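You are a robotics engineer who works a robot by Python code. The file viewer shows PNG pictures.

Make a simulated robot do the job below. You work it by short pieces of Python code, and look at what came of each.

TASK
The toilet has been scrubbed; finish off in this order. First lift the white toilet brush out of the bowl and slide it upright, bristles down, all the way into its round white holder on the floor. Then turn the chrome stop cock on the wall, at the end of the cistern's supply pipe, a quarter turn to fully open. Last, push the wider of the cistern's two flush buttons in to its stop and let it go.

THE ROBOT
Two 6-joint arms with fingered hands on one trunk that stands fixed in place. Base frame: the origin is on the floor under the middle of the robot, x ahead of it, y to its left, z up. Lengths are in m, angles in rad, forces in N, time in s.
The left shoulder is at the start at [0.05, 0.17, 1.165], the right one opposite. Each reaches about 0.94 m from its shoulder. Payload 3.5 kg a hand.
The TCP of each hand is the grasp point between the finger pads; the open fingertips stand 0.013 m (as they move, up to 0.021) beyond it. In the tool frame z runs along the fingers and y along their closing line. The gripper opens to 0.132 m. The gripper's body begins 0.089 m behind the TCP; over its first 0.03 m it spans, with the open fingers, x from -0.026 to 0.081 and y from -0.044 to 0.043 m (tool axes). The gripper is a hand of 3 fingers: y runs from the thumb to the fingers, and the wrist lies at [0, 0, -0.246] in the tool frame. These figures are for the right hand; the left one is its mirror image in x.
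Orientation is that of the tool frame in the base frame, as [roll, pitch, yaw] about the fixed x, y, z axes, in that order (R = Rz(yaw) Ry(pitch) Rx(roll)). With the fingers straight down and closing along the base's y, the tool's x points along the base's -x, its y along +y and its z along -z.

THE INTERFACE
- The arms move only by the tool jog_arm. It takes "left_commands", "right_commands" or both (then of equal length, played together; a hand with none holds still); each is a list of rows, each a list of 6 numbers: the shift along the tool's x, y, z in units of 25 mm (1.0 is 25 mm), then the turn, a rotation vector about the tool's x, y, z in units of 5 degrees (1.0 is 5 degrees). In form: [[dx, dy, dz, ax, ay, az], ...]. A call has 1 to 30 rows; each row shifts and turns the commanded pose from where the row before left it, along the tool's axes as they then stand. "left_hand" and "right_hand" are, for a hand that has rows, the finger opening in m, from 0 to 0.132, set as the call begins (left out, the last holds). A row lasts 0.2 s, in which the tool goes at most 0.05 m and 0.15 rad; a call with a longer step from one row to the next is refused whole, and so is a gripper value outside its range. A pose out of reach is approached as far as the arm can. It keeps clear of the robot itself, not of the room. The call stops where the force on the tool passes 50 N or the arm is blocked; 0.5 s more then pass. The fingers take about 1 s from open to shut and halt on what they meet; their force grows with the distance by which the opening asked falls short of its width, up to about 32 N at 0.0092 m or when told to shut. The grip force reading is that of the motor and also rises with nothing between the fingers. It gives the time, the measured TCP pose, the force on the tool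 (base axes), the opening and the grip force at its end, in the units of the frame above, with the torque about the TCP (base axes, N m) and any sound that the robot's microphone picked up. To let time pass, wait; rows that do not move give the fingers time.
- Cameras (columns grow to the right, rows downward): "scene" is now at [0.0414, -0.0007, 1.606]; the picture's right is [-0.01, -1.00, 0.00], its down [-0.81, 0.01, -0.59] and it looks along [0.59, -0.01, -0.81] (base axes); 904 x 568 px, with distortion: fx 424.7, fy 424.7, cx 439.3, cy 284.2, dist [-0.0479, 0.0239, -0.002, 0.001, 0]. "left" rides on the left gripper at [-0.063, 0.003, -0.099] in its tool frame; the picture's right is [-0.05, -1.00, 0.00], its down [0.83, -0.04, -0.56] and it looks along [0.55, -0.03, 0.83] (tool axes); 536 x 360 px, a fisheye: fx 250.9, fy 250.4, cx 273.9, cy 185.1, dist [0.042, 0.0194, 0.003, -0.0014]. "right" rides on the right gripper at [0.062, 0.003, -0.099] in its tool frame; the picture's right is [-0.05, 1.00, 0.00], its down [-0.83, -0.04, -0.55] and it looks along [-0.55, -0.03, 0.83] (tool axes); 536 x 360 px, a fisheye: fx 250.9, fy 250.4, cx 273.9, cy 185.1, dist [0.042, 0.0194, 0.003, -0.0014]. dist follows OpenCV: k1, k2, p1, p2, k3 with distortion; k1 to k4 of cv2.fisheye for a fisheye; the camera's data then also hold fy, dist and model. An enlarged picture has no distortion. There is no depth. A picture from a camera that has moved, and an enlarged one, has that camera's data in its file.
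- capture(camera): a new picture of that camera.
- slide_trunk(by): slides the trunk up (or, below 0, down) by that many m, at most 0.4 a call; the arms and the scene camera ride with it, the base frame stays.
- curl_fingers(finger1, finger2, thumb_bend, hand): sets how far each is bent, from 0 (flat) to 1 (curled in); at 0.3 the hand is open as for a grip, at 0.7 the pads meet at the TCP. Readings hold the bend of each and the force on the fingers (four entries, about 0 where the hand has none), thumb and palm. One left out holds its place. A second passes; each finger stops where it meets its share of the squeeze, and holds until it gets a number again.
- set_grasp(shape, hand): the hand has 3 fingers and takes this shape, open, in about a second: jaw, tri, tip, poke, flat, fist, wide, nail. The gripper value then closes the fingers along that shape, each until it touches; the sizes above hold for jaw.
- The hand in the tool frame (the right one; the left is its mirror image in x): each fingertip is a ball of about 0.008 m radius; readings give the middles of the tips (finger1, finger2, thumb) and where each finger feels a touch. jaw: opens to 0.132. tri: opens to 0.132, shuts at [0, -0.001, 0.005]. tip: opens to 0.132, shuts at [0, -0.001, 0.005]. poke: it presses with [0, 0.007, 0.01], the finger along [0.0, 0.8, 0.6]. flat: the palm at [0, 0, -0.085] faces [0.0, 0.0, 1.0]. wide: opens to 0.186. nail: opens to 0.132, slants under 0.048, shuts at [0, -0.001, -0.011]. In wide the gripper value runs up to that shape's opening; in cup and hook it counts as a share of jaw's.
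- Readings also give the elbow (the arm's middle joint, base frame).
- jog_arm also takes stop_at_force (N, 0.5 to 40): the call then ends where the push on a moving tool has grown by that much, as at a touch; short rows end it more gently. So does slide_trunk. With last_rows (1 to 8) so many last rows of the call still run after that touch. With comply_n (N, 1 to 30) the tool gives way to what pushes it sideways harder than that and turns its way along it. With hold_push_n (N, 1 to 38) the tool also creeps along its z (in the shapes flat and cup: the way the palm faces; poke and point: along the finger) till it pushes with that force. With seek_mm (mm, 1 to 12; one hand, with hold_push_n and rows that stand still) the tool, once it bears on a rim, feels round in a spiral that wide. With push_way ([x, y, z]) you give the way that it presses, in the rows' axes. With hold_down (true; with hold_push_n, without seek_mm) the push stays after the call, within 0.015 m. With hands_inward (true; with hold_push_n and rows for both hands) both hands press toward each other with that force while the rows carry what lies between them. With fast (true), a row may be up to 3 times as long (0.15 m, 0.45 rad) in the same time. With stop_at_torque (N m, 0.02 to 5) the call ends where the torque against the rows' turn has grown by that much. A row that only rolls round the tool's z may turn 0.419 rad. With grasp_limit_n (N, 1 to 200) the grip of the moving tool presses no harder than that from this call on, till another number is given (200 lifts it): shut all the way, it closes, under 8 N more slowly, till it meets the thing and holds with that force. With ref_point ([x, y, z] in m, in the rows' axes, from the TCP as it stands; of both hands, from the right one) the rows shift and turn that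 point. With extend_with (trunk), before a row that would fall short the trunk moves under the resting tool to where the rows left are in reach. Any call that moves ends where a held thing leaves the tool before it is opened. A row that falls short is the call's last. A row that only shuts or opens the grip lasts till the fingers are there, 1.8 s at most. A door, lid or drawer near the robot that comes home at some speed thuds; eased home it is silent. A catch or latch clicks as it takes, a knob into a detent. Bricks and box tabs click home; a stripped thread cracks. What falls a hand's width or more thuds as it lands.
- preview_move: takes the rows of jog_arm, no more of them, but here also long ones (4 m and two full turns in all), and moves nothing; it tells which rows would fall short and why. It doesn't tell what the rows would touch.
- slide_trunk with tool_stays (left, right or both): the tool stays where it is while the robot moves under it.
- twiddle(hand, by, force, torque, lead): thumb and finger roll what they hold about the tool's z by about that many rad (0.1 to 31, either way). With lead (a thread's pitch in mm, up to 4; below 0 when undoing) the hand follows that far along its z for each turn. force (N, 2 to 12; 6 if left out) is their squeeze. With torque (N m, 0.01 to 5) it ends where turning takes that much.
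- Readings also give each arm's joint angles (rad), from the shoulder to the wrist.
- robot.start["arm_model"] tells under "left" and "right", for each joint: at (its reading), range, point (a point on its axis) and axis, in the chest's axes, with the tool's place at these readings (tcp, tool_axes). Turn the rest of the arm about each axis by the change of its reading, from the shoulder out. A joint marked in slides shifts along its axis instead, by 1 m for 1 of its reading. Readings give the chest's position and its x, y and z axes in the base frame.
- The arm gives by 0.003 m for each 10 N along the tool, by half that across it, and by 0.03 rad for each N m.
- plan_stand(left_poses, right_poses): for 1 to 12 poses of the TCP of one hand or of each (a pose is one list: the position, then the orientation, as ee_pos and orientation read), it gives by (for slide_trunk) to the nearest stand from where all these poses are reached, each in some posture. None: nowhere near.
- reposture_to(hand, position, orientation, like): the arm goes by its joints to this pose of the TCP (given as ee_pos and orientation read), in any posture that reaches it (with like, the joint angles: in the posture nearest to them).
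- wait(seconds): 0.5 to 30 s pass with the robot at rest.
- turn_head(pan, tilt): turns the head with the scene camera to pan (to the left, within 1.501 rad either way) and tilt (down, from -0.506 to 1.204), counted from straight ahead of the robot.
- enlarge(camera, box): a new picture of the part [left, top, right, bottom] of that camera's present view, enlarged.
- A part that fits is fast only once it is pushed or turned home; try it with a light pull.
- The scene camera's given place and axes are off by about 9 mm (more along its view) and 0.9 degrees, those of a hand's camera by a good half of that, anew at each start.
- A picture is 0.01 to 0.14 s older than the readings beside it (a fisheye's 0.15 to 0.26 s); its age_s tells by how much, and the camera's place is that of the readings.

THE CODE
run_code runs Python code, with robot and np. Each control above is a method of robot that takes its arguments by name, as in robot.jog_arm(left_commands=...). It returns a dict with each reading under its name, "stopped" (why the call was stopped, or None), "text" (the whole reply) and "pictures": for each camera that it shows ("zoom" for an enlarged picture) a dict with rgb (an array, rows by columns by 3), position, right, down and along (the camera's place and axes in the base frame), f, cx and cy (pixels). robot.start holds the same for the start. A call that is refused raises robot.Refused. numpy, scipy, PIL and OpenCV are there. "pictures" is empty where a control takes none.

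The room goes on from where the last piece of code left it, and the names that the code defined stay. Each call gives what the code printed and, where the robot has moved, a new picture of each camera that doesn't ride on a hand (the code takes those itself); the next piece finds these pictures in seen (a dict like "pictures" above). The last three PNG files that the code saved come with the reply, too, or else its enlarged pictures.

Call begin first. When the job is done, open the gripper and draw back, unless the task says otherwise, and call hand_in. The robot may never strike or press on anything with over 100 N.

Request:
begin()

```text
The code runs in /workdir/runs/start0.
time: 0.0
left_ee_pos: [0.6836, 0.17, 1.0993]
left_orientation: [-3.141, 0.0, 3.141]
left_wrist_force: [0.2, -0.4, -0.7]
left_torque: [0.04, 0.01, 0.01]
left_gripper_width: 0.1316
left_grip_force: 0.0
left_shape: jaw
left_bend: [0.3, 0.3, 0.3]
left_finger forces: [0.0, 0.0, 0.0, 0.1, 0.1, 0.0]
left_fingertips: [[-0.0122, 0.0739, 0.005], [0.0129, 0.0737, 0.0049], [0.0, -0.0753, 0.0042]]
left_joint angles: [0.0, 1.852, 0.0, 0.237, 0.0, -1.852, 1.571]
left_elbow: [0.5856, 0.1696, 1.32]
right_ee_pos: [0.6821, -0.1701, 1.078]
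right_orientation: [-3.141, -0.001, -3.141]
right_wrist_force: [-0.3, 0.2, 0.9]
right_torque: [0.01, -0.01, 0.01]
right_gripper_width: 0.1319
right_grip_force: 0.1
right_shape: jaw
right_bend: [0.3, 0.3, 0.3]
right_finger forces: [0.0, 0.0, 0.0, 0.1, 0.0, 0.1]
right_fingertips: [[0.0122, 0.0738, 0.0054], [-0.0116, 0.0743, 0.0054], [0.0003, -0.074, 0.0047]]
right_joint angles: [0.0, 1.82, 0.0, 0.232, 0.0, -1.82, -1.571]
right_elbow: [0.5872, -0.1702, 1.3029]
trunk travel left (down, up): [-0.65, 0.06]
chest position: [0.001, 0.0009, 1.165]
chest axes: [[1.0, 0.0, -0.0004], [0.0, 1.0, 0.0], [0.0004, 0.0, 1.0]]
head pan, tilt: [-0.009, 0.941]
at 0 s; pictures: scene
```

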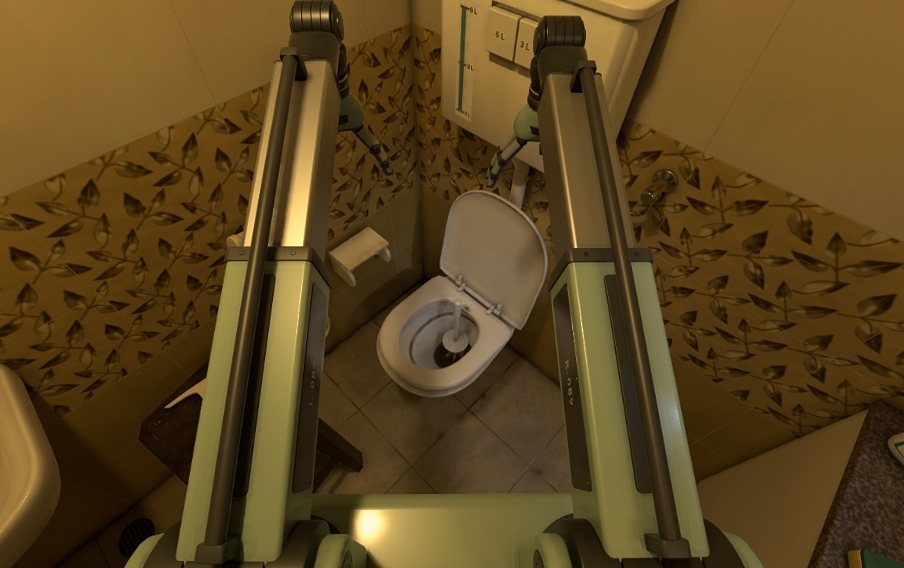

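```python
import pprint
s=robot.start
print(s.keys())
pprint.pprint(s['arm_model'])
print({k:v for k,v in s['pictures']['scene'].items() if k!='rgb'})
from PIL import Image
for c in ['left','right']:
    r=robot.capture(camera=c)
    p=r['pictures'][c]
    print({k:v for k,v in p.items() if k!='rgb'})
    Image.fromarray(p['rgb']).resize((1072,720),Image.LANCZOS).save(c+'.png')
r=robot.enlarge(camera='scene',box=[340,170,580,410])
p=r['pictures']['zoom']
print({k:v for k,v in p.items() if k!='rgb'},p['rgb'].shape)
Image.fromarray(p['rgb']).save('z.png')
```

```text
dict_keys(['stopped', 'text', 'time', 'left_ee_pos', 'left_orientation', 'left_wrist_force', 'left_torque', 'left_gripper_width', 'left_grip_force', 'left_shape', 'left_bend', 'left_finger forces', 'left_fingertips', 'left_joint angles', 'left_elbow', 'right_ee_pos', 'right_orientation', 'right_wrist_force', 'right_torque', 'right_gripper_width', 'right_grip_force', 'right_shape', 'right_bend', 'right_finger forces', 'right_fingertips', 'right_joint angles', 'right_elbow', 'trunk travel left (down, up)', 'chest position', 'chest axes', 'head pan, tilt', 'pictures', 'arm_model'])
{'left': {'at': [0.0, 1.8511, 0.0, 0.23806, 0.0, -1.8511, 1.5708],
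          'axis': [[-0.0004, 0.0, 1.0],
                   [0.0, -1.0, 0.0],
                   [0.0, 0.0, 0.0],
                   [0.9609, 0.0, 0.277],
                   [-0.9609, 0.0, -0.277],
                   [0.0, -1.0, 0.0],
                   [-0.0004, 0.0, 1.0]],
          'point': [[0.0496, 0.17, -0.1293],
                    [0.0495, 0.17, 0.0007],
                    [0.3378, 0.17, 0.0838],
                    [0.5858, 0.17, 0.1553],
                    [0.5858, 0.17, 0.1553],
                    [0.6819, 0.17, 0.183],
                    [0.6819, 0.17, 0.118]],
          'range': [[-1.8675, 1.8675],
                    [0.66323, 2.40855],
                    [0.0, 0.0],
                    [0.0, 0.27925],
                    [-2.86234, 2.86234],
                    [-2.00713, 2.00713],
                    [-3.00197, 3.00197]],
          'slides': [False, False, False, True, False, False, False],
          'tcp': [0.6819, 0.17, -0.0633],
          'tool_axes': [[-1.0, 0.0, -0.0004],
                        [0.0, 1.0, 0.0],
                        [0.0004, 0.0, -1.0]]},
 'right': {'at': [0.0, 1.82125, 0.0, 0.2323, 0.0, -1.82125, -1.5708],
           'axis': [[0.0004, 0.0, -1.0],
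                    [0.0, -1.0, 0.0],
                    [0.0, 0.0, 0.0],
                    [0.9687, 0.0, 0.2482],
                    [0.9687, 0.0, 0.2482],
                    [-0.0001, -1.0, 0.0],
                    [0.0004, 0.0, -1.0]],
           'point': [[0.0496, -0.17, -0.1293],
                     [0.0495, -0.17, 0.0007],
                     [0.3401, -0.17, 0.0752],
                     [0.5846, -0.17, 0.1378],
                     [0.5846, -0.17, 0.1378],
                     [0.6815, -0.17, 0.1626],
                     [0.6815, -0.17, 0.0976]],
           'range': [[-1.8675, 1.8675],
                     [0.66323, 2.40855],
                     [0.0, 0.0],
                     [0.0, 0.27925],
                     [-2.86234, 2.86234],
                     [-2.00713, 2.00713],
                     [-3.00197, 3.00197]],
           'slides': [False, False, False, True, False, False, False],
           'tcp': [0.6816, -0.17, -0.0837],
           'tool_axes': [[-1.0, 0.0001, -0.0004],
                         [0.0001, 1.0, 0.0],
                         [0.0004, 0.0, -1.0]]}}
{'position': array([ 4.140e-02, -7.000e-04,  1.606e+00]), 'right': array([-0.009, -1.   ,  0.   ]), 'down': array([-0.8083,  0.0073, -0.5888]), 'along': array([ 0.5887, -0.0053, -0.8083]), 'f': 424.7, 'cx': 439.3, 'cy': 284.2, 'fy': 424.7, 'dist': array([-0.0479,  0.0239, -0.002 ,  0.001 ,  0.    ]), 'model': 'radial', 'age_s': 0.03}
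{'position': array([0.7454, 0.1733, 1.1989]), 'right': array([ 0.0525, -0.9986, -0.0018]), 'down': array([-0.8301, -0.0446,  0.5558]), 'along': array([-0.5551, -0.0276, -0.8313]), 'f': 250.9, 'cx': 273.9, 'cy': 185.1, 'fy': 250.4, 'dist': array([ 0.042 ,  0.0194,  0.003 , -0.0014]), 'model': 'fisheye', 'age_s': 0.255}
{'position': array([ 0.6203, -0.1673,  1.1798]), 'right': array([ 5.180e-02,  9.986e-01, -9.000e-04]), 'down': array([ 0.8307, -0.0426,  0.555 ]), 'along': array([ 0.5543, -0.0294, -0.8319]), 'f': 250.9, 'cx': 273.9, 'cy': 185.1, 'fy': 250.4, 'dist': array([ 0.042 ,  0.0194,  0.003 , -0.0014]), 'model': 'fisheye', 'age_s': 0.185}
{'position': array([ 4.140e-02, -7.000e-04,  1.606e+00]), 'right': array([-0.009, -1.   ,  0.   ]), 'down': array([-0.8083,  0.0073, -0.5888]), 'along': array([ 0.5887, -0.0053, -0.8083]), 'f': 1001.8, 'cx': 402.7, 'cy': 270.7, 'age_s': 0.03} (571, 904, 3)
at 0 s; pictures: left.png, right.png, z.png
```

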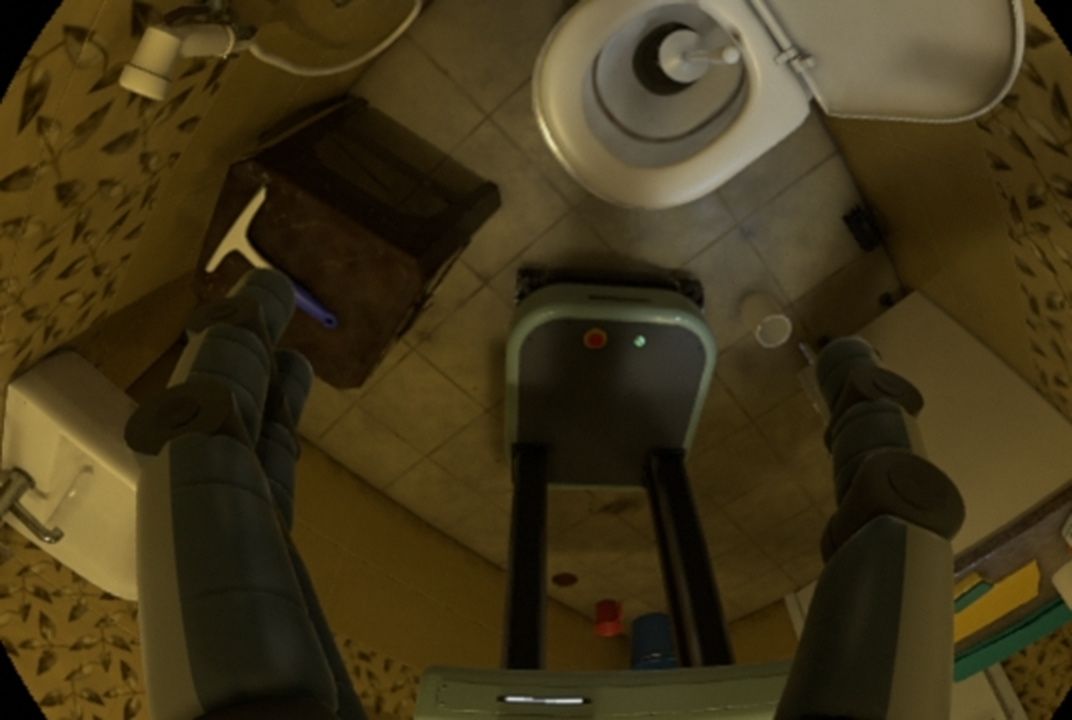

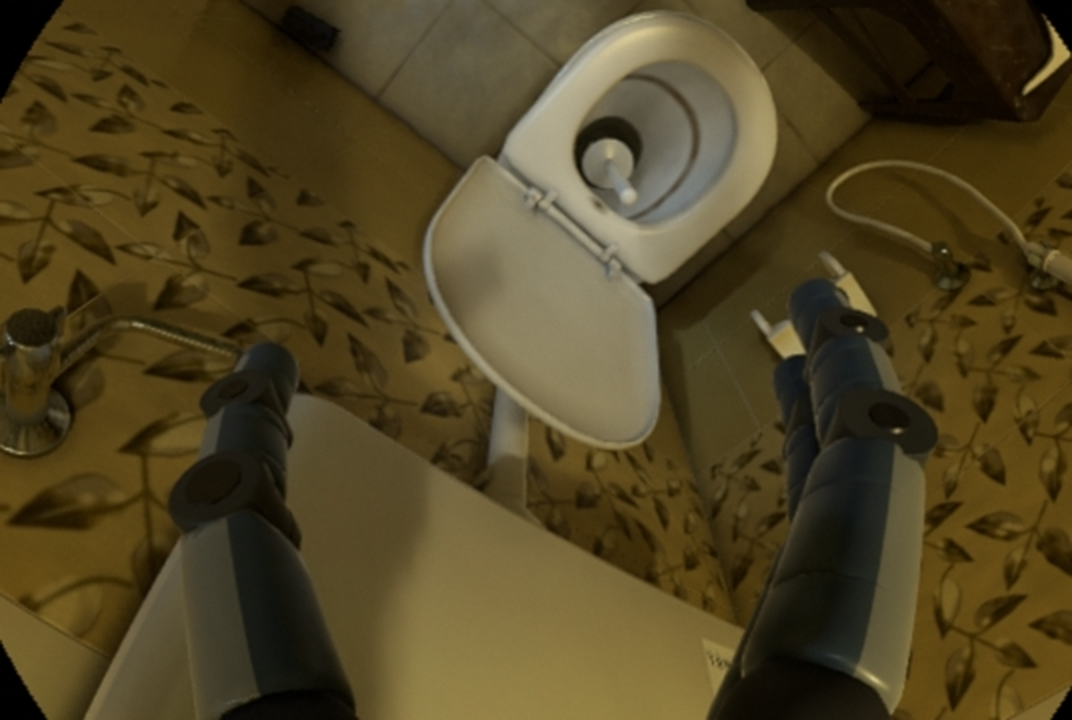

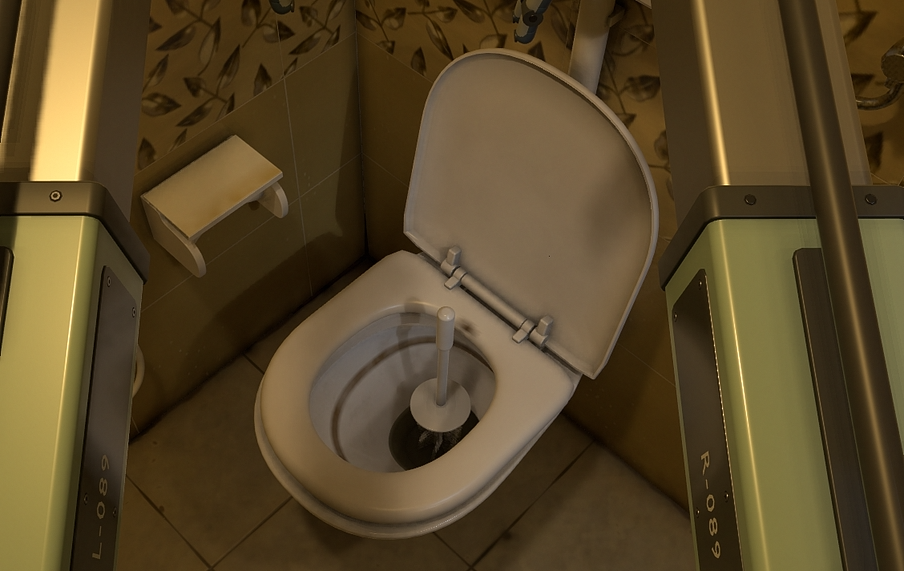

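```python
import cv2
from scipy.spatial.transform import Rotation as Rot
np.set_printoptions(precision=4,suppress=True)
def camR(p): 
    M=np.array([p['right'],p['down'],p['along']],float).T
    u,_,vt=np.linalg.svd(M); return u@vt
def K(p): return np.array([[p['f'],0,p['cx']],[0,p.get('fy',p['f']),p['cy']],[0,0,1.]])
def ray(p,u,v):
    pt=np.array([[[u,v]]],float)
    m=p.get('model')
    if m=='fisheye': x=cv2.fisheye.undistortPoints(pt,K(p),np.array(p['dist'],float))[0,0]
    elif m=='radial': x=cv2.undistortPoints(pt,K(p),np.array(p['dist'],float))[0,0]
    else: x=[(u-p['cx'])/p['f'],(v-p['cy'])/p['f']]
    d=camR(p)@np.array([x[0],x[1],1.]); return np.array(p['position'],float),d/np.linalg.norm(d)
def proj(p,X):
    X=np.atleast_2d(np.array(X,float)); c=(X-p['position'])@camR(p)
    m=p.get('model')
    if m=='fisheye': o=cv2.fisheye.projectPoints(c[None],np.zeros(3),np.zeros(3),K(p),np.array(p['dist'],float))[0][0]
    elif m=='radial': o=cv2.projectPoints(c,np.zeros(3),np.zeros(3),K(p),np.array(p['dist'],float))[0][:,0]
    else: o=np.c_[c[:,0]/c[:,2]*p['f']+p['cx'],c[:,1]/c[:,2]*p['f']+p['cy']]
    return o
def tri(*rs):
    A=np.zeros((3,3));b=np.zeros(3)
    for o,d in rs:
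        M=np.eye(3)-np.outer(d,d);A+=M;b+=M@o
    X=np.linalg.solve(A,b)
    return X,[round(float(np.linalg.norm(np.cross(X-o,d))),4) for o,d in rs]
def onz(r,z): o,d=r; return o+d*(z-o[2])/d[2]
def onplane(r,P,n): o,d=r; return o+d*((P-o)@n)/(d@n)
def save(p,name,s=1,g=0.75):
    a=(255*(p['rgb']/255.)**g).astype(np.uint8)
    im=Image.fromarray(a)
    if s!=1: im=im.resize((int(im.width*s),int(im.height*s)),Image.LANCZOS)
    im.save(name+'.png')
def cap(c): return robot.capture(camera=c)['pictures'][c]
def zoom(c,box): return robot.enlarge(camera=c,box=[int(b) for b in box])['pictures']['zoom']
L0=cap('left');R0=cap('right');S0=s['pictures']['scene'];Z0=p
h=lambda u,v:((u-.5)/2,(v-.5)/2)
print('top',tri(ray(L0,*h(731,55)),ray(R0,*h(628,196)),ray(Z0,446,313)))
print('disc',tri(ray(L0,*h(684,56)),ray(R0,*h(608,163)),ray(Z0,441,403)))
print('cock',tri(ray(R0,*h(30,328)),ray(S0,648,198)))
print('cock base',tri(ray(R0,*h(28,420)),ray(S0,665,180)))
for z in [0,.1,.15,.2]: print(z,onz(ray(L0,*h(773,330)),z),onz(ray(L0,*h(758,308)),z))
print('corner',onz(ray(S0,424,279),0), onz(ray(S0,560,385),0), onz(ray(S0,330,352),0))
Z1=zoom('scene',[600,140,720,240]);save(Z1,'a')
Z2=zoom('scene',[430,0,630,130]);save(Z2,'b')
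Z3=zoom('left',[340,120,440,200]);save(Z3,'c')
```

```text
top (array([ 0.7934, -0.067 ,  0.4817]), [0.0033, 0.0031, 0.0036])
disc (array([ 0.7947, -0.0672,  0.2238]), [0.0023, 0.002, 0.0017])
cock (array([ 0.6857, -0.433 ,  1.0181]), [0.0028, 0.0028])
cock base (array([ 0.7429, -0.487 ,  1.0185]), [0.0042, 0.0042])
0 [ 0.1211 -0.507   0.    ] [ 0.1869 -0.4401  0.    ]
0.1 [ 0.1732 -0.4503  0.1   ] [ 0.2335 -0.3889  0.1   ]
0.15 [ 0.1992 -0.4219  0.15  ] [ 0.2568 -0.3633  0.15  ]
0.2 [ 0.2252 -0.3935  0.2   ] [ 0.2801 -0.3378  0.2   ]
corner [1.2421 0.0607 0.    ] [ 0.7061 -0.4905  0.    ] [0.8617 0.4523 0.    ]
at 0 s; pictures: a.png, b.png, c.png
```

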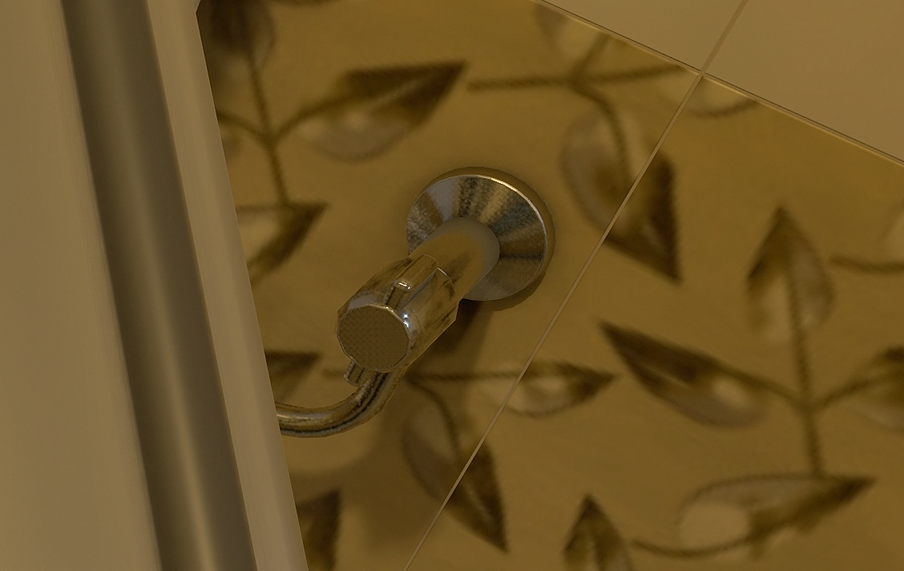

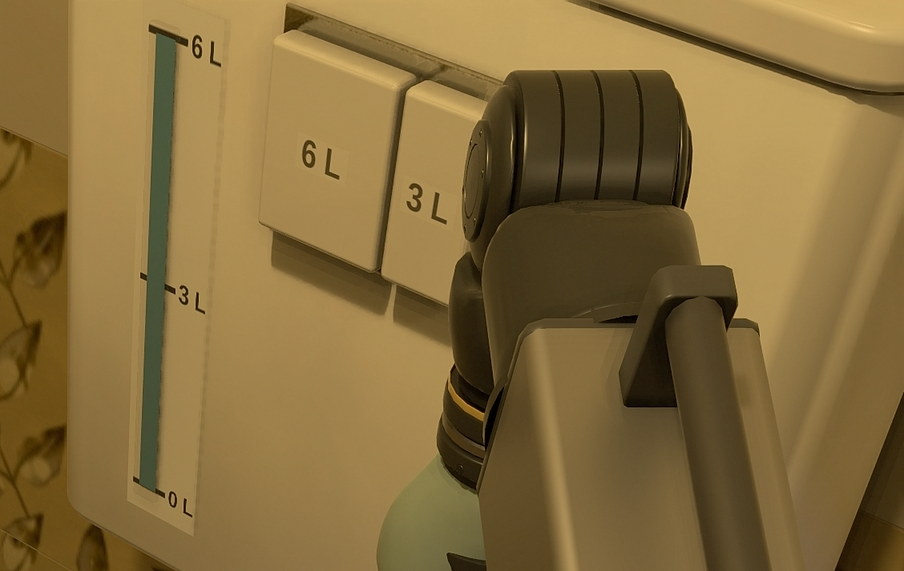

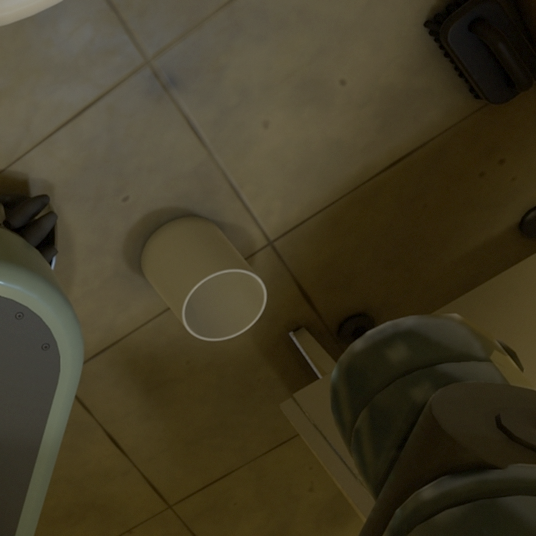

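```python
r=robot.turn_head(pan=-1.1,tilt=1.2); S1=cap('scene'); save(S1,'a',1.3)
r=robot.turn_head(pan=-1.1,tilt=0.5); S2=cap('scene'); save(S2,'b',1.3)
r=robot.turn_head(pan=1.1,tilt=0.9); S3=cap('scene'); save(S3,'c',1.3)
r=robot.turn_head(pan=0,tilt=0.55)
print(r['text'])
```

```text
time: 7.4
left_ee_pos: [0.6836, 0.1701, 1.0995]
left_orientation: [-3.141, 0.0, 3.141]
left_wrist_force: [-0.4, -0.2, 0.0]
left_torque: [-0.04, 0.01, 0.01]
left_gripper_width: 0.1316
left_grip_force: 0.1
left_shape: jaw
left_bend: [0.3, 0.3, 0.3]
left_finger forces: [0.0, 0.1, 0.1, 0.1, 0.0, 0.0]
left_fingertips: [[-0.0122, 0.0739, 0.005], [0.0129, 0.0737, 0.0049], [0.0, -0.0753, 0.0042]]
left_joint angles: [0.0, 1.852, 0.0, 0.237, 0.0, -1.852, 1.571]
left_elbow: [0.5854, 0.1702, 1.3216]
right_ee_pos: [0.682, -0.1702, 1.0782]
right_orientation: [-3.141, -0.001, -3.141]
right_wrist_force: [-0.4, -0.1, -0.5]
right_torque: [0.01, 0.02, -0.02]
right_gripper_width: 0.1319
right_grip_force: 0.0
right_shape: jaw
right_bend: [0.3, 0.3, 0.3]
right_finger forces: [0.0, 0.0, 0.0, 0.0, 0.1, 0.1]
right_fingertips: [[0.0122, 0.0738, 0.0054], [-0.0116, 0.0743, 0.0054], [0.0003, -0.074, 0.0047]]
right_joint angles: [0.0, 1.822, 0.0, 0.232, 0.0, -1.822, -1.571]
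right_elbow: [0.5872, -0.1702, 1.3029]
trunk travel left (down, up): [-0.65, 0.06]
chest position: [0.001, 0.0009, 1.165]
chest axes: [[1.0, 0.0, -0.0004], [0.0, 1.0, 0.0], [0.0004, 0.0, 1.0]]
head pan, tilt: [0.0, 0.55]
at 7 s; pictures: scene, a.png, b.png, c.png
```

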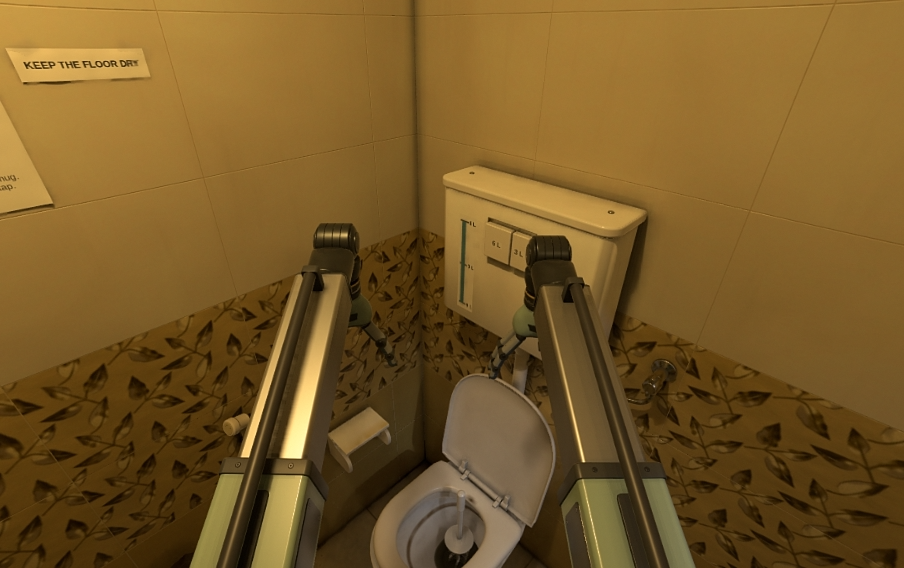

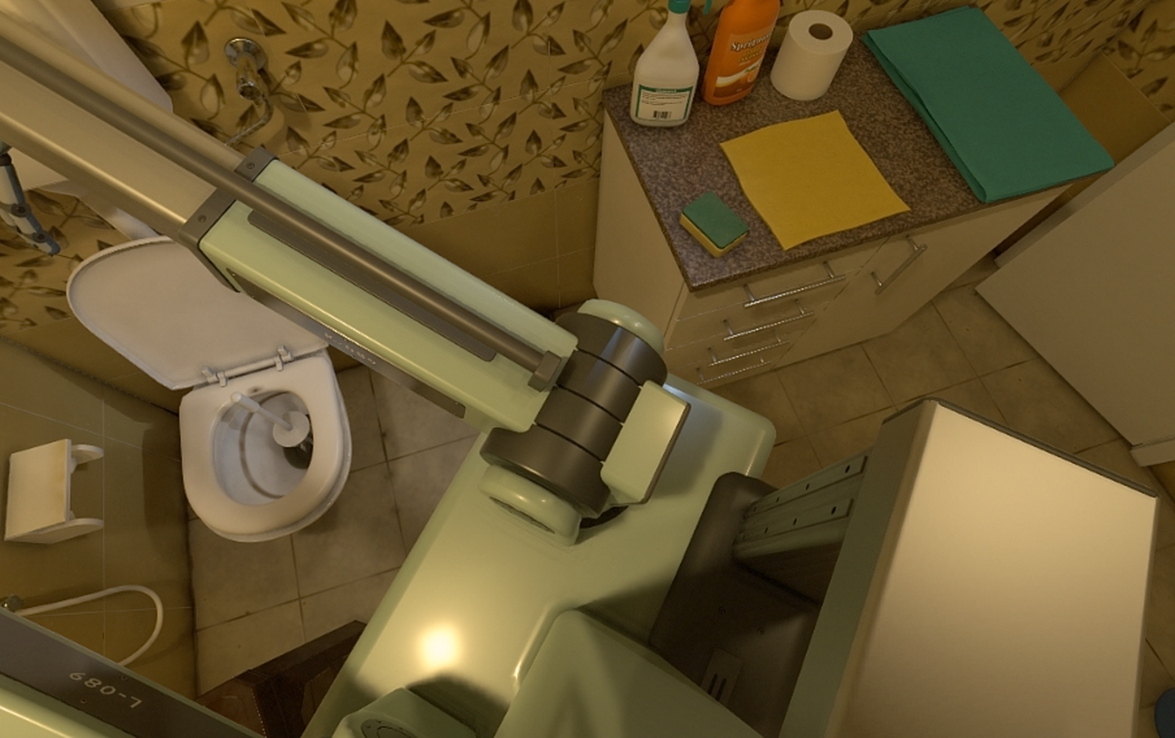

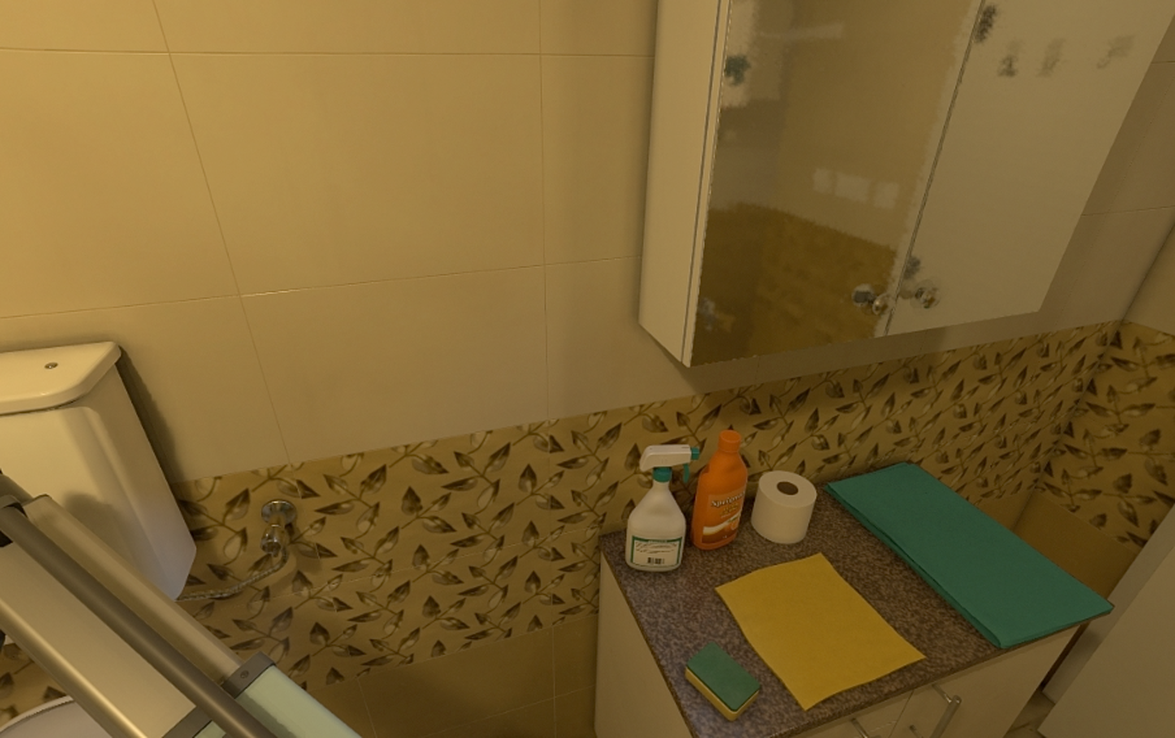

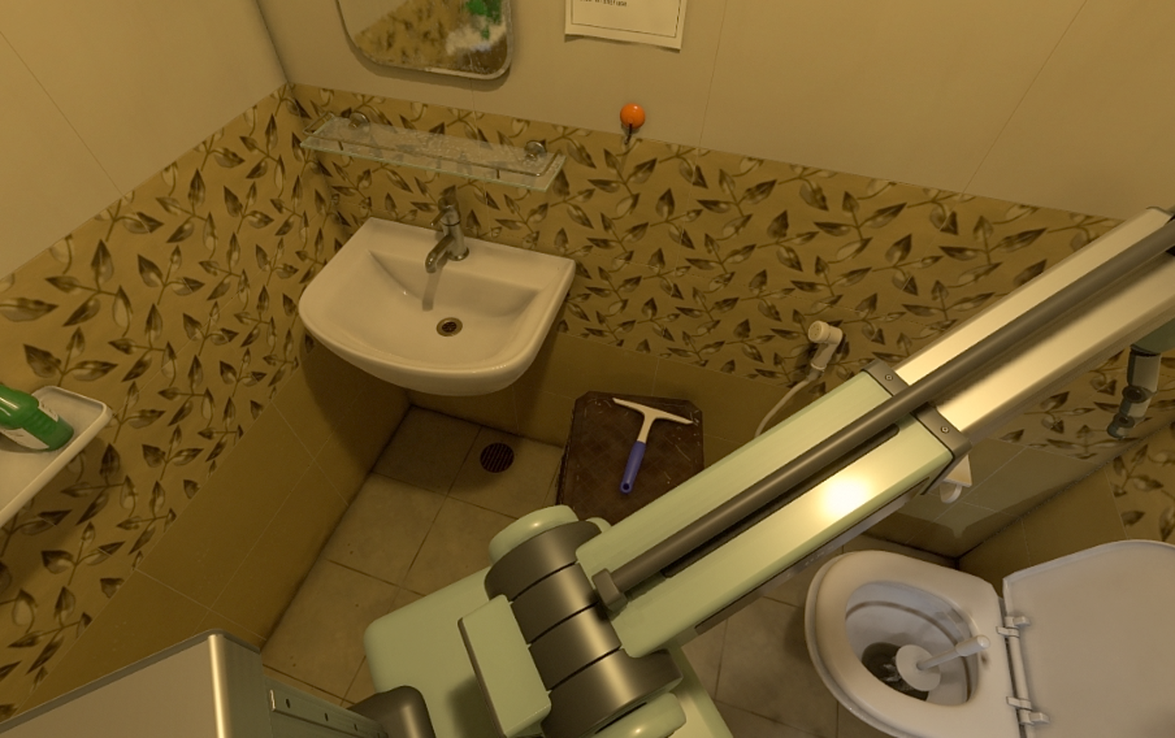

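```python
S4=seen['scene']
robot.turn_head(pan=1.0,tilt=0.2); S5=cap('scene'); save(S5,'a')
robot.turn_head(pan=0,tilt=0.9)
k=lambda u,v:(u/1.3,v/1.3)
# cabinet corners
print('cab back top corner',tri(ray(S1,*k(604,88)),ray(S2,*k(601,534))))
for z in [0.8,0.85,0.9]:
    print(z,onz(ray(S1,*k(604,88)),z),onz(ray(S1,*k(691,289)),z),onz(ray(S1,*k(1113,167)),z))
print('front bottom corner',[onz(ray(Z3,281,406),z) for z in (0.05,0.08,0.1)])
print('holder bottom',onz(ray(Z3,183,255),0), [onz(ray(Z3,225,305),z) for z in (0.1,0.13,0.15)])
print('holder rim', [np.linalg.norm(onz(ray(Z3,185,322),z)-onz(ray(Z3,265,288),z)) for z in (0.13,)])
print('back bottom',onz(ray(L0,*h(915,292)),0.08), tri(ray(L0,*h(915,292)),ray(S0,697,483)))
print('wall base',onz(ray(R0,*h(465,168)),0),onz(ray(R0,*h(240,3)),0),onz(ray(R0,*h(660,310)),0),onz(ray(R0,*h(868,118)),0))
print('lid top',tri(ray(R0,*h(530,415)),ray(S0,513,201)))
print('base', [onz(ray(L0,*h(*q)),0.3) for q in [(515,310),(610,290),(715,330),(690,460)]])
```

```text
cab back top corner (array([ 0.3061, -0.8021,  0.8706]), [0.0003, 0.0003])
0.8 [ 0.337  -0.8759  0.8   ] [ 0.0181 -0.5416  0.8   ] [-0.5736 -1.1301  0.8   ]
0.85 [ 0.3149 -0.8237  0.85  ] [ 0.0162 -0.5106  0.85  ] [-0.538  -1.0618  0.85  ]
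0.9 [ 0.2928 -0.7715  0.9   ] [ 0.0143 -0.4797  0.9   ] [-0.5023 -0.9935  0.9   ]
front bottom corner [array([-0.0025, -0.6084,  0.05  ]), array([ 0.017, -0.588,  0.08 ]), array([ 0.03  , -0.5744,  0.1   ])]
holder bottom [ 0.1833 -0.4405  0.    ] [array([ 0.1685, -0.4581,  0.1   ]), array([ 0.1843, -0.4409,  0.13  ]), array([ 0.1948, -0.4294,  0.15  ])]
holder rim [np.float64(0.09143291736429844)]
back bottom [ 0.3224 -0.8872  0.08  ] (array([ 0.3199, -0.8779,  0.0797]), [0.0081, 0.0081])
wall base [ 0.829  -0.3733  0.    ] [ 0.3537 -0.8639  0.    ] [1.2274 0.0978 0.    ] [0.6988 0.6152 0.    ]
lid top (array([ 0.9267, -0.208 ,  0.7895]), [0.0076, 0.0076])
base [array([0.288 , 0.2177, 0.3   ]), array([0.3426, 0.0323, 0.3   ]), array([ 0.2674, -0.2024,  0.3   ]), array([-0.1084, -0.23  ,  0.3   ])]
at 11 s; pictures: scene, a.png
```

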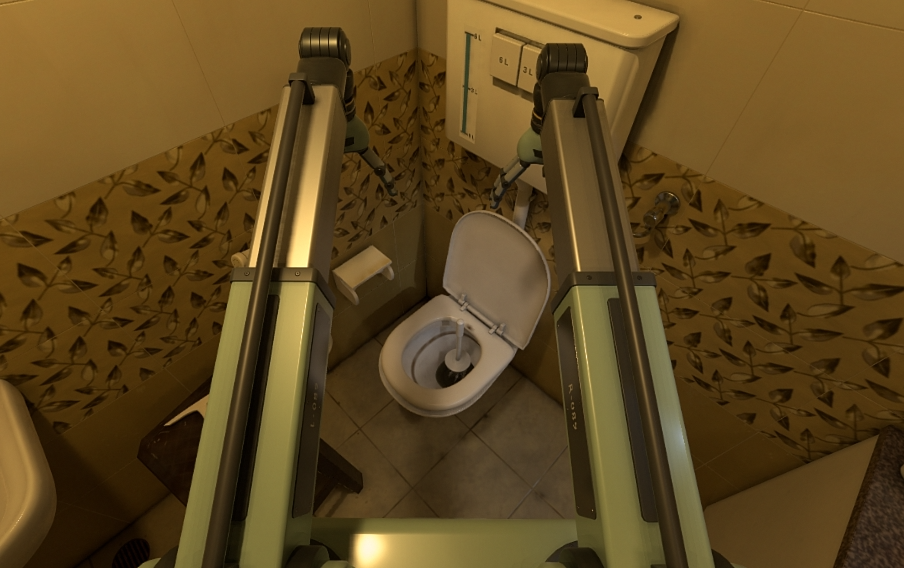

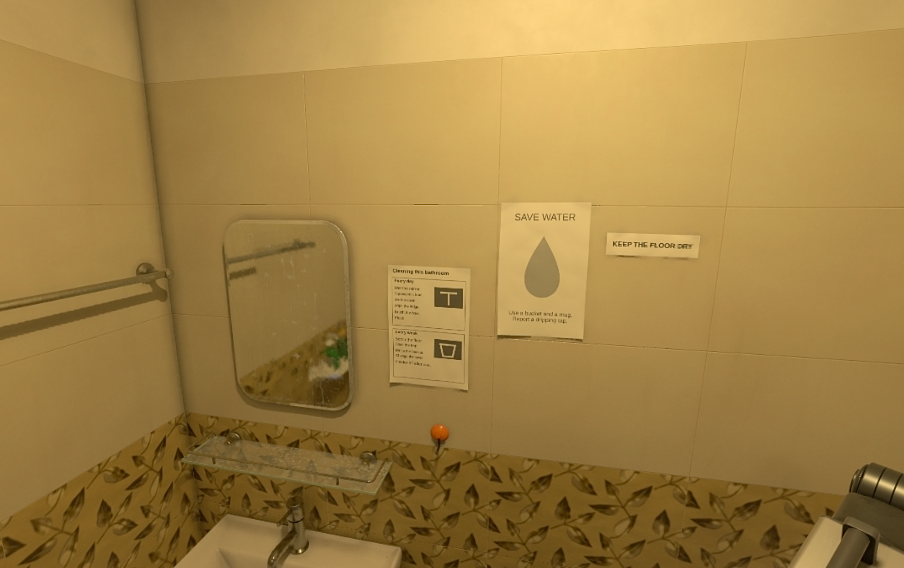

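```python
from scipy.optimize import least_squares
AM=s['arm_model']
def fk(hand,q,zs):
    m=AM[hand]; R=np.eye(3); t=np.zeros(3)
    for i in range(7):
        a=np.array(m['axis'][i],float)
        if np.linalg.norm(a)<.5: continue
        a/=np.linalg.norm(a); d=q[i]-m['at'][i]; P=np.array(m['point'][i])
        if m['slides'][i]: t=t+R@(a*d)
        else:
            Ri=Rot.from_rotvec(a*d).as_matrix(); t=t+R@(P-Ri@P); R=R@Ri
    return R@np.array(m['tcp'])+t+np.array([0.001,0,zs]), R@np.array(m['tool_axes']).T
idx=[0,1,3,4,5,6]
def ik(hand,P,R,zs,q0):
    def f(x):
        q=np.zeros(7);q[idx]=x;p,r=fk(hand,q,zs)
        return np.r_[p-P,0.3*Rot.from_matrix(r@R.T).as_rotvec()]
    o=least_squares(f,np.array(q0,float)[idx]);q=np.zeros(7);q[idx]=o.x
    rg=np.array(AM[hand]['range']);mg=np.minimum(q-rg[:,0],rg[:,1]-q);mg[3]*=4
    return q,round(float(mg[idx].min()),3)
last=[None]
def st():
    r=robot.wait(seconds=0.5); last[0]=r; return r
def pose(hand,r=None):
    r=r or last[0]
    return np.array(r[hand+'_ee_pos']),Rot.from_euler('xyz',r[hand+'_orientation']).as_matrix()
def show(r,hand='right'):
    last[0]=r
    print('t',r['time'],'stop:',r['stopped'],'| pos',r[hand+'_ee_pos'],'ori',r[hand+'_orientation'],'F',r[hand+'_wrist_force'],'T',r[hand+'_torque'],'w',r[hand+'_gripper_width'],'g',r[hand+'_grip_force'],'q',r[hand+'_joint angles'],'zs',r['chest position'][2])
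    ex=[l for l in r['text'].split('\n') if not l.startswith(('left_','right_','time','trunk','chest','head'))]
    if ex: print('   ',ex)
def rows_to(P0,R0,P1,R1,step=0.02,astep=0.08,n=None):
    rv=Rot.from_matrix(R0.T@R1).as_rotvec()
    n=n or max(1,int(np.ceil(max(np.linalg.norm(P1-P0)/step,np.linalg.norm(rv)/astep))))
    rows=[];R=R0.copy()
    for i in range(n):
        rows.append(list(np.r_[R.T@(P1-P0)/n/0.025,rv/n/np.radians(5)])); R=R@Rot.from_rotvec(rv/n).as_matrix()
    return [[float(x) for x in r] for r in rows]
def go(hand,P1=None,R1=None,step=0.02,astep=0.08,grip=None,**kw):
    P0,R0=pose(hand); P1=P0 if P1 is None else np.array(P1,float); R1=R0 if R1 is None else R1
    rows=rows_to(P0,R0,P1,R1,step,astep)
    for i in range(0,len(rows),30):
        a={hand+'_commands':rows[i:i+30]}
        if grip is not None: a[hand+'_hand']=grip
        r=robot.jog_arm(**a,**kw); show(r,hand)
        if r['stopped']: break
    return r
def Rtilt(az,th,sgn=1):
    # fingers point toward azimuth az, tilted th from straight down; sgn=1: tool +x up/outward
    az=np.radians(az);th=np.radians(th)
    hd=np.array([np.cos(az),np.sin(az),0]);up=np.array([0,0,1.])
    z=hd*np.sin(th)-up*np.cos(th);x=sgn*(hd*np.cos(th)+up*np.sin(th))
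    return np.array([x,np.cross(z,x),z]).T
def eul(R): return [float(a) for a in Rot.from_matrix(R).as_euler('xyz')]
r=st(); print(fk('right',r['right_joint angles'],1.165))
q0=[0,1.3,0,.15,0,-1,1.57]
for zs in [0.75,0.85,0.95]:
  for z in [.45,.6,.8]:
    print('pick',zs,z,*ik('right',np.array([.793,-.067,z]),Rtilt(0,45),zs,q0))
for az in [-120,-135,-150,-180]:
  for zs in [0.75,0.85,0.95]:
    for z in [.33,.5]:
        print('place',az,zs,z,*ik('right',np.array([.184,-.441,z]),Rtilt(az,45),zs,[.5,.9,0,.05,-1,-1.2,1.57]))
```

```text
(array([ 0.6822, -0.17  ,  1.0817]), array([[-1.    , -0.0001,  0.0004],
       [-0.0001,  1.    ,  0.    ],
       [-0.0004, -0.    , -1.    ]]))
pick 0.75 0.45 [-0.1793  1.3549  0.      0.1712 -0.2284 -0.5901  1.8891] 0.432
pick 0.75 0.6 [-0.1793  1.6111  0.      0.158  -0.1698 -0.8414  1.812 ] 0.485
pick 0.75 0.8 [-0.1793  1.9397  0.      0.1993 -0.1375 -1.1662  1.7526] 0.32
pick 0.85 0.45 [-0.1793  1.1968  0.      0.2003 -0.302  -0.4374  1.9734] 0.316
pick 0.85 0.6 [-0.1793  1.4388  0.      0.1626 -0.2038 -0.6721  1.8586] 0.467
pick 0.85 0.8 [-0.1793  1.7811  0.      0.1706 -0.1494 -1.0093  1.7782] 0.435
pick 0.95 0.45 [-0.1794  1.056   0.      0.2434 -0.432  -0.3057  2.1126] 0.143
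pick 0.95 0.6 [-0.1793  1.2739  0.      0.1839 -0.2603 -0.5115  1.9265] 0.381
pick 0.95 0.8 [-0.1793  1.6111  0.      0.158  -0.1698 -0.8414  1.812 ] 0.485
place -120 0.75 0.33 [ 0.4991  0.7945  0.     -0.0681 -0.9396 -1.067   3.7599] -0.758
place -120 0.75 0.5 [ 0.499   1.2749  0.     -0.1575 -0.8038 -1.3804  3.3703] -0.63
place -120 0.85 0.33 [ 0.4991  0.627   0.      0.0079 -1.0254 -0.9738  3.9234] -0.921
place -120 0.85 0.5 [ 0.499   0.958   0.     -0.1131 -0.8766 -1.1678  3.6166] -0.615
place -120 0.95 0.33 [ 0.4992  0.5122  0.      0.0922 -1.0978 -0.9177  4.047 ] -1.045
place -120 0.95 0.5 [ 0.4991  0.7372  0.     -0.0465 -0.9664 -1.0338  3.8138] -0.812
place -135 0.75 0.33 [ 0.5229  0.8764  0.     -0.0347 -0.8019 -1.2544  3.8159] -0.814
place -135 0.75 0.5 [ 0.5228  1.3177  0.     -0.1142 -0.7518 -1.5718  3.504 ] -0.502
place -135 0.85 0.33 [ 0.5229  0.707   0.      0.0358 -0.8509 -1.1394  3.9497] -0.948
place -135 0.85 0.5 [ 0.5228  1.0331  0.     -0.0753 -0.7722 -1.3652  3.7011] -0.699
place -135 0.95 0.33 [ 0.523   0.5854  0.      0.1157 -0.8984 -1.0614  4.0543] -1.052
place -135 0.95 0.5 [ 0.5229  0.8195  0.     -0.0149 -0.8163 -1.2151  3.8596] -0.858
place -150 0.75 0.33 [ 0.5744  0.9413  0.     -0.0012 -0.6912 -1.4145  3.896 ] -0.894
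place -150 0.75 0.5 [ 0.5743  1.3483  0.     -0.0729 -0.6915 -1.7299  3.6376] -0.636
place -150 0.85 0.33 [ 0.5744  0.7736  0.      0.0644 -0.7155 -1.2865  4.007 ] -1.005
place -150 0.85 0.5 [ 0.5744  1.09    0.     -0.0382 -0.6818 -1.5296  3.8013] -0.799
place -150 0.95 0.33 [ 0.5745  0.6486  0.      0.1403 -0.7442 -1.1932  4.0951] -1.093
place -150 0.95 0.5 [ 0.5744  0.8858  0.      0.0171 -0.6975 -1.3718  3.932 ] -0.93
place -180 0.75 0.33 [ 0.7224  1.0292  0.      0.0583 -0.4888 -1.6613  4.1072] -1.105
place -180 0.75 0.5 [ 0.7223  1.3861  0.     -0.003  -0.5332 -1.9735  3.928 ] -0.926
place -180 0.85 0.33 [ 0.7224  0.8689  0.      0.1167 -0.4874 -1.5196  4.1823] -1.18
place -180 0.85 0.5 [ 0.7223  1.164   0.      0.0263 -0.4985 -1.7801  4.0426] -1.041
place -180 0.95 0.33 [ 0.7225  0.7426  0.      0.1861 -0.4938 -1.4082  4.2421] -1.24
place -180 0.95 0.5 [ 0.7224  0.9772  0.      0.0744 -0.4872 -1.6154  4.1316] -1.13
at 11 s; pictures: scene
```

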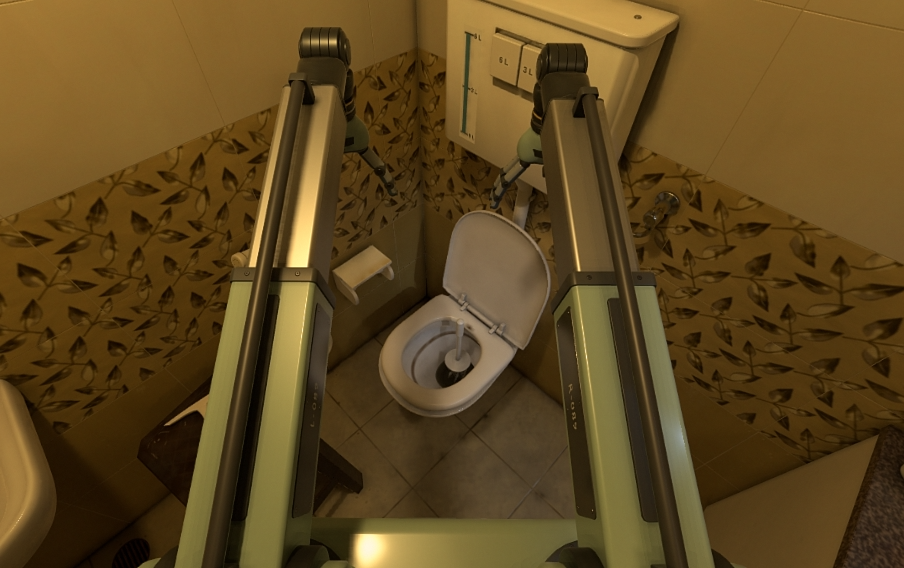

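```python
n_=np.array([-0.72,0.694,0]);t_=np.array([0.694,0.72,0])
go('right',[0.52,-0.17,1.08],step=0.025)
Pl,Rl=pose('left')
go('left',[0.48,0.33,1.10],Rot.from_euler('z',20,degrees=True).as_matrix()@Rl,step=0.025)
Sa=cap('scene');save(Sa,'a')
Za=zoom('scene',[430,0,630,130]);save(Za,'b')
for az in [-20,-30,-45]:
  for z in [.45,.6,.8]:
    print('pick',az,z,*ik('right',np.array([.793,-.067,z]),Rtilt(az,45),.85,[0,1.3,0,.15,2.5,1,-1]))
```

```text
t 13.5 stop: None | pos [0.5195, -0.1695, 1.0806] ori [-3.141, -0.001, -3.141] F [-0.2, 0.4, 0.0] T [0.02, -0.01, 0.01] w 0.1319 g 0.0 q [0.0, 1.906, 0.0, 0.077, 0.0, -1.906, -1.571] zs 1.165
    ["right joints allow a turn about the tool's z of: [4.538, -1.396]"]
t 16.3 stop: None | pos [0.4785, 0.329, 1.1006] ori [3.139, 0.001, -2.792] F [0.3, 0.4, -0.3] T [-0.05, -0.01, -0.05] w 0.1316 g 0.1 q [0.354, 1.948, 0.0, 0.072, -0.003, -1.946, 1.566] zs 1.165
    ["left joints allow a turn about the tool's z of: [4.538, -1.396]"]
pick -20 0.45 [-0.2738  1.2101  0.      0.2224  2.4097  0.6652 -0.4855] 0.227
pick -20 0.6 [-0.2738  1.4438  0.      0.186   2.5612  0.8512 -0.6928] 0.301
pick -20 0.8 [-0.2737  1.7729  0.      0.1937  2.6698  1.1369 -0.8894] 0.193
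pick -30 0.45 [-0.3108  1.2209  0.      0.2413  2.3346  0.8115 -0.285 ] 0.152
pick -30 0.6 [-0.3108  1.4479  0.      0.206   2.4586  0.979  -0.4821] 0.293
pick -30 0.8 [-0.3108  1.7665  0.      0.2135  2.5538  1.2366 -0.693 ] 0.263
pick -45 0.45 [-0.3501  1.2395  0.      0.2771  2.2992  1.0335 -0.0608] 0.009
pick -45 0.6 [-0.3501  1.4549  0.      0.2437  2.3768  1.1834 -0.2339] 0.142
pick -45 0.8 [-0.35    1.7555  0.      0.2507  2.4344  1.4071 -0.4433] 0.114
at 16 s; pictures: scene, a.png, b.png
```

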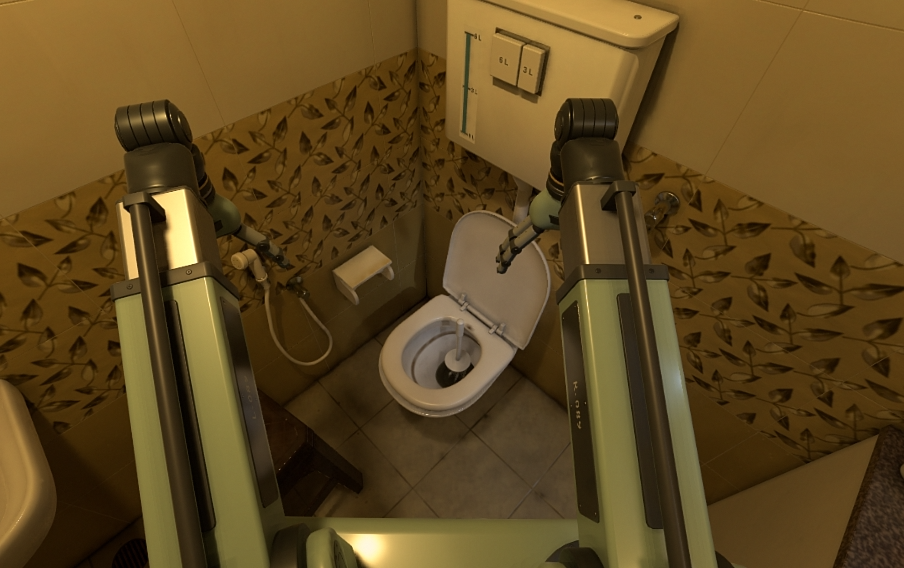

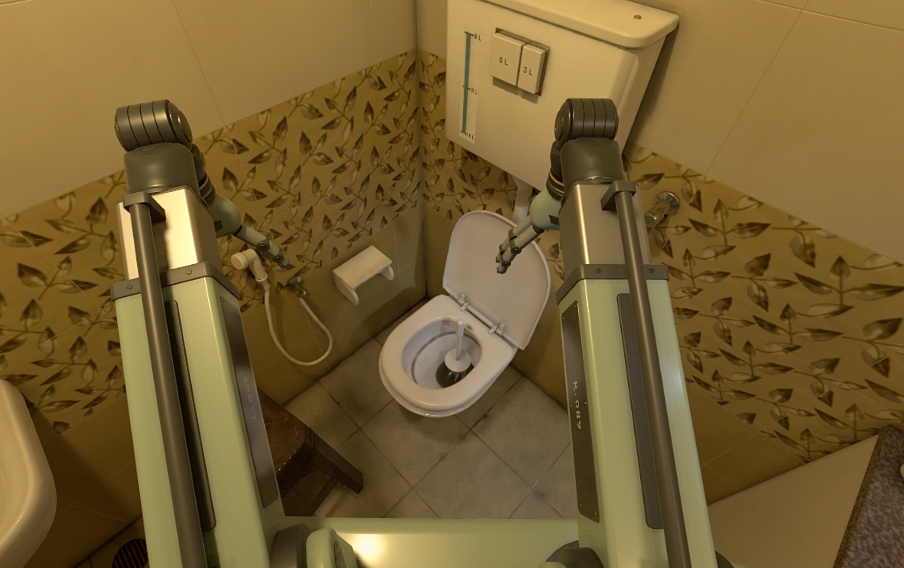

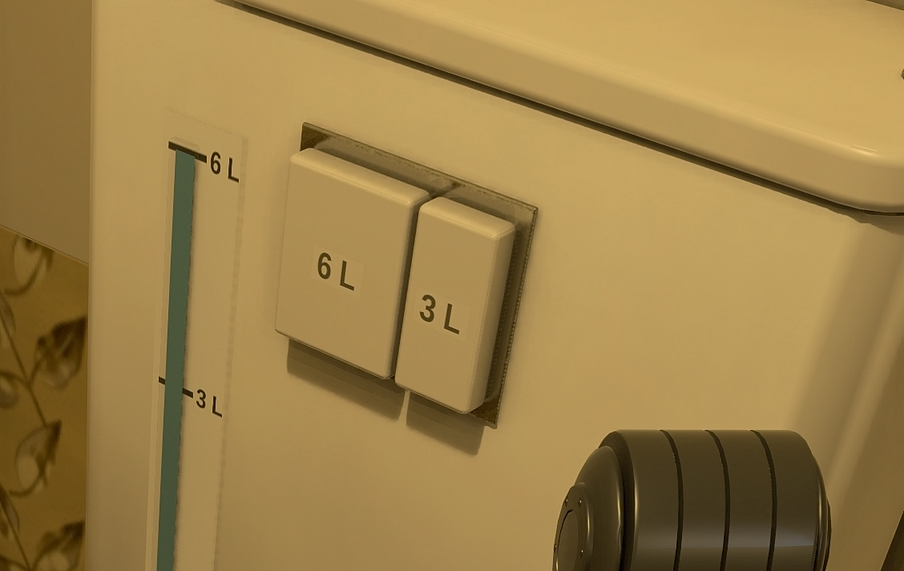

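```python
r=robot.slide_trunk(by=-0.15);show(r)
robot.turn_head(pan=0,tilt=0.5)
Sb=cap('scene')
r=robot.slide_trunk(by=-0.15);show(r)
Sc=cap('scene');save(Sc,'a')
Pb=onplane(ray(Za,340,270),np.array([.829,-.373,0])+0.15*n_,n_);print(Pb)
u,v=proj(Sc,Pb)[0];print(u,v)
Zc=zoom('scene',[u-70,v-45,u+90,v+55]);save(Zc,'b')
robot.turn_head(pan=0,tilt=0.9)
R1=cap('right');save(R1,'c',2)
```

```text
t 18.7 stop: None | pos [0.5194, -0.1707, 0.9317] ori [-3.141, -0.001, -3.141] F [-0.1, -0.2, 0.3] T [-0.02, 0.0, 0.02] w 0.1319 g 0.1 q [0.0, 1.906, 0.0, 0.077, 0.0, -1.906, -1.571] zs 1.0167
t 22.4 stop: None | pos [0.5186, -0.1688, 0.7818] ori [-3.141, -0.001, -3.141] F [0.8, 0.2, -0.3] T [0.0, 0.0, -0.01] w 0.1319 g 0.1 q [-0.002, 1.906, 0.0, 0.077, 0.0, -1.906, -1.569] zs 0.8642
[ 0.8633 -0.1213  1.2514]
508.4355789483049 115.3548894446198
at 24 s; pictures: scene, a.png, b.png, c.png
```

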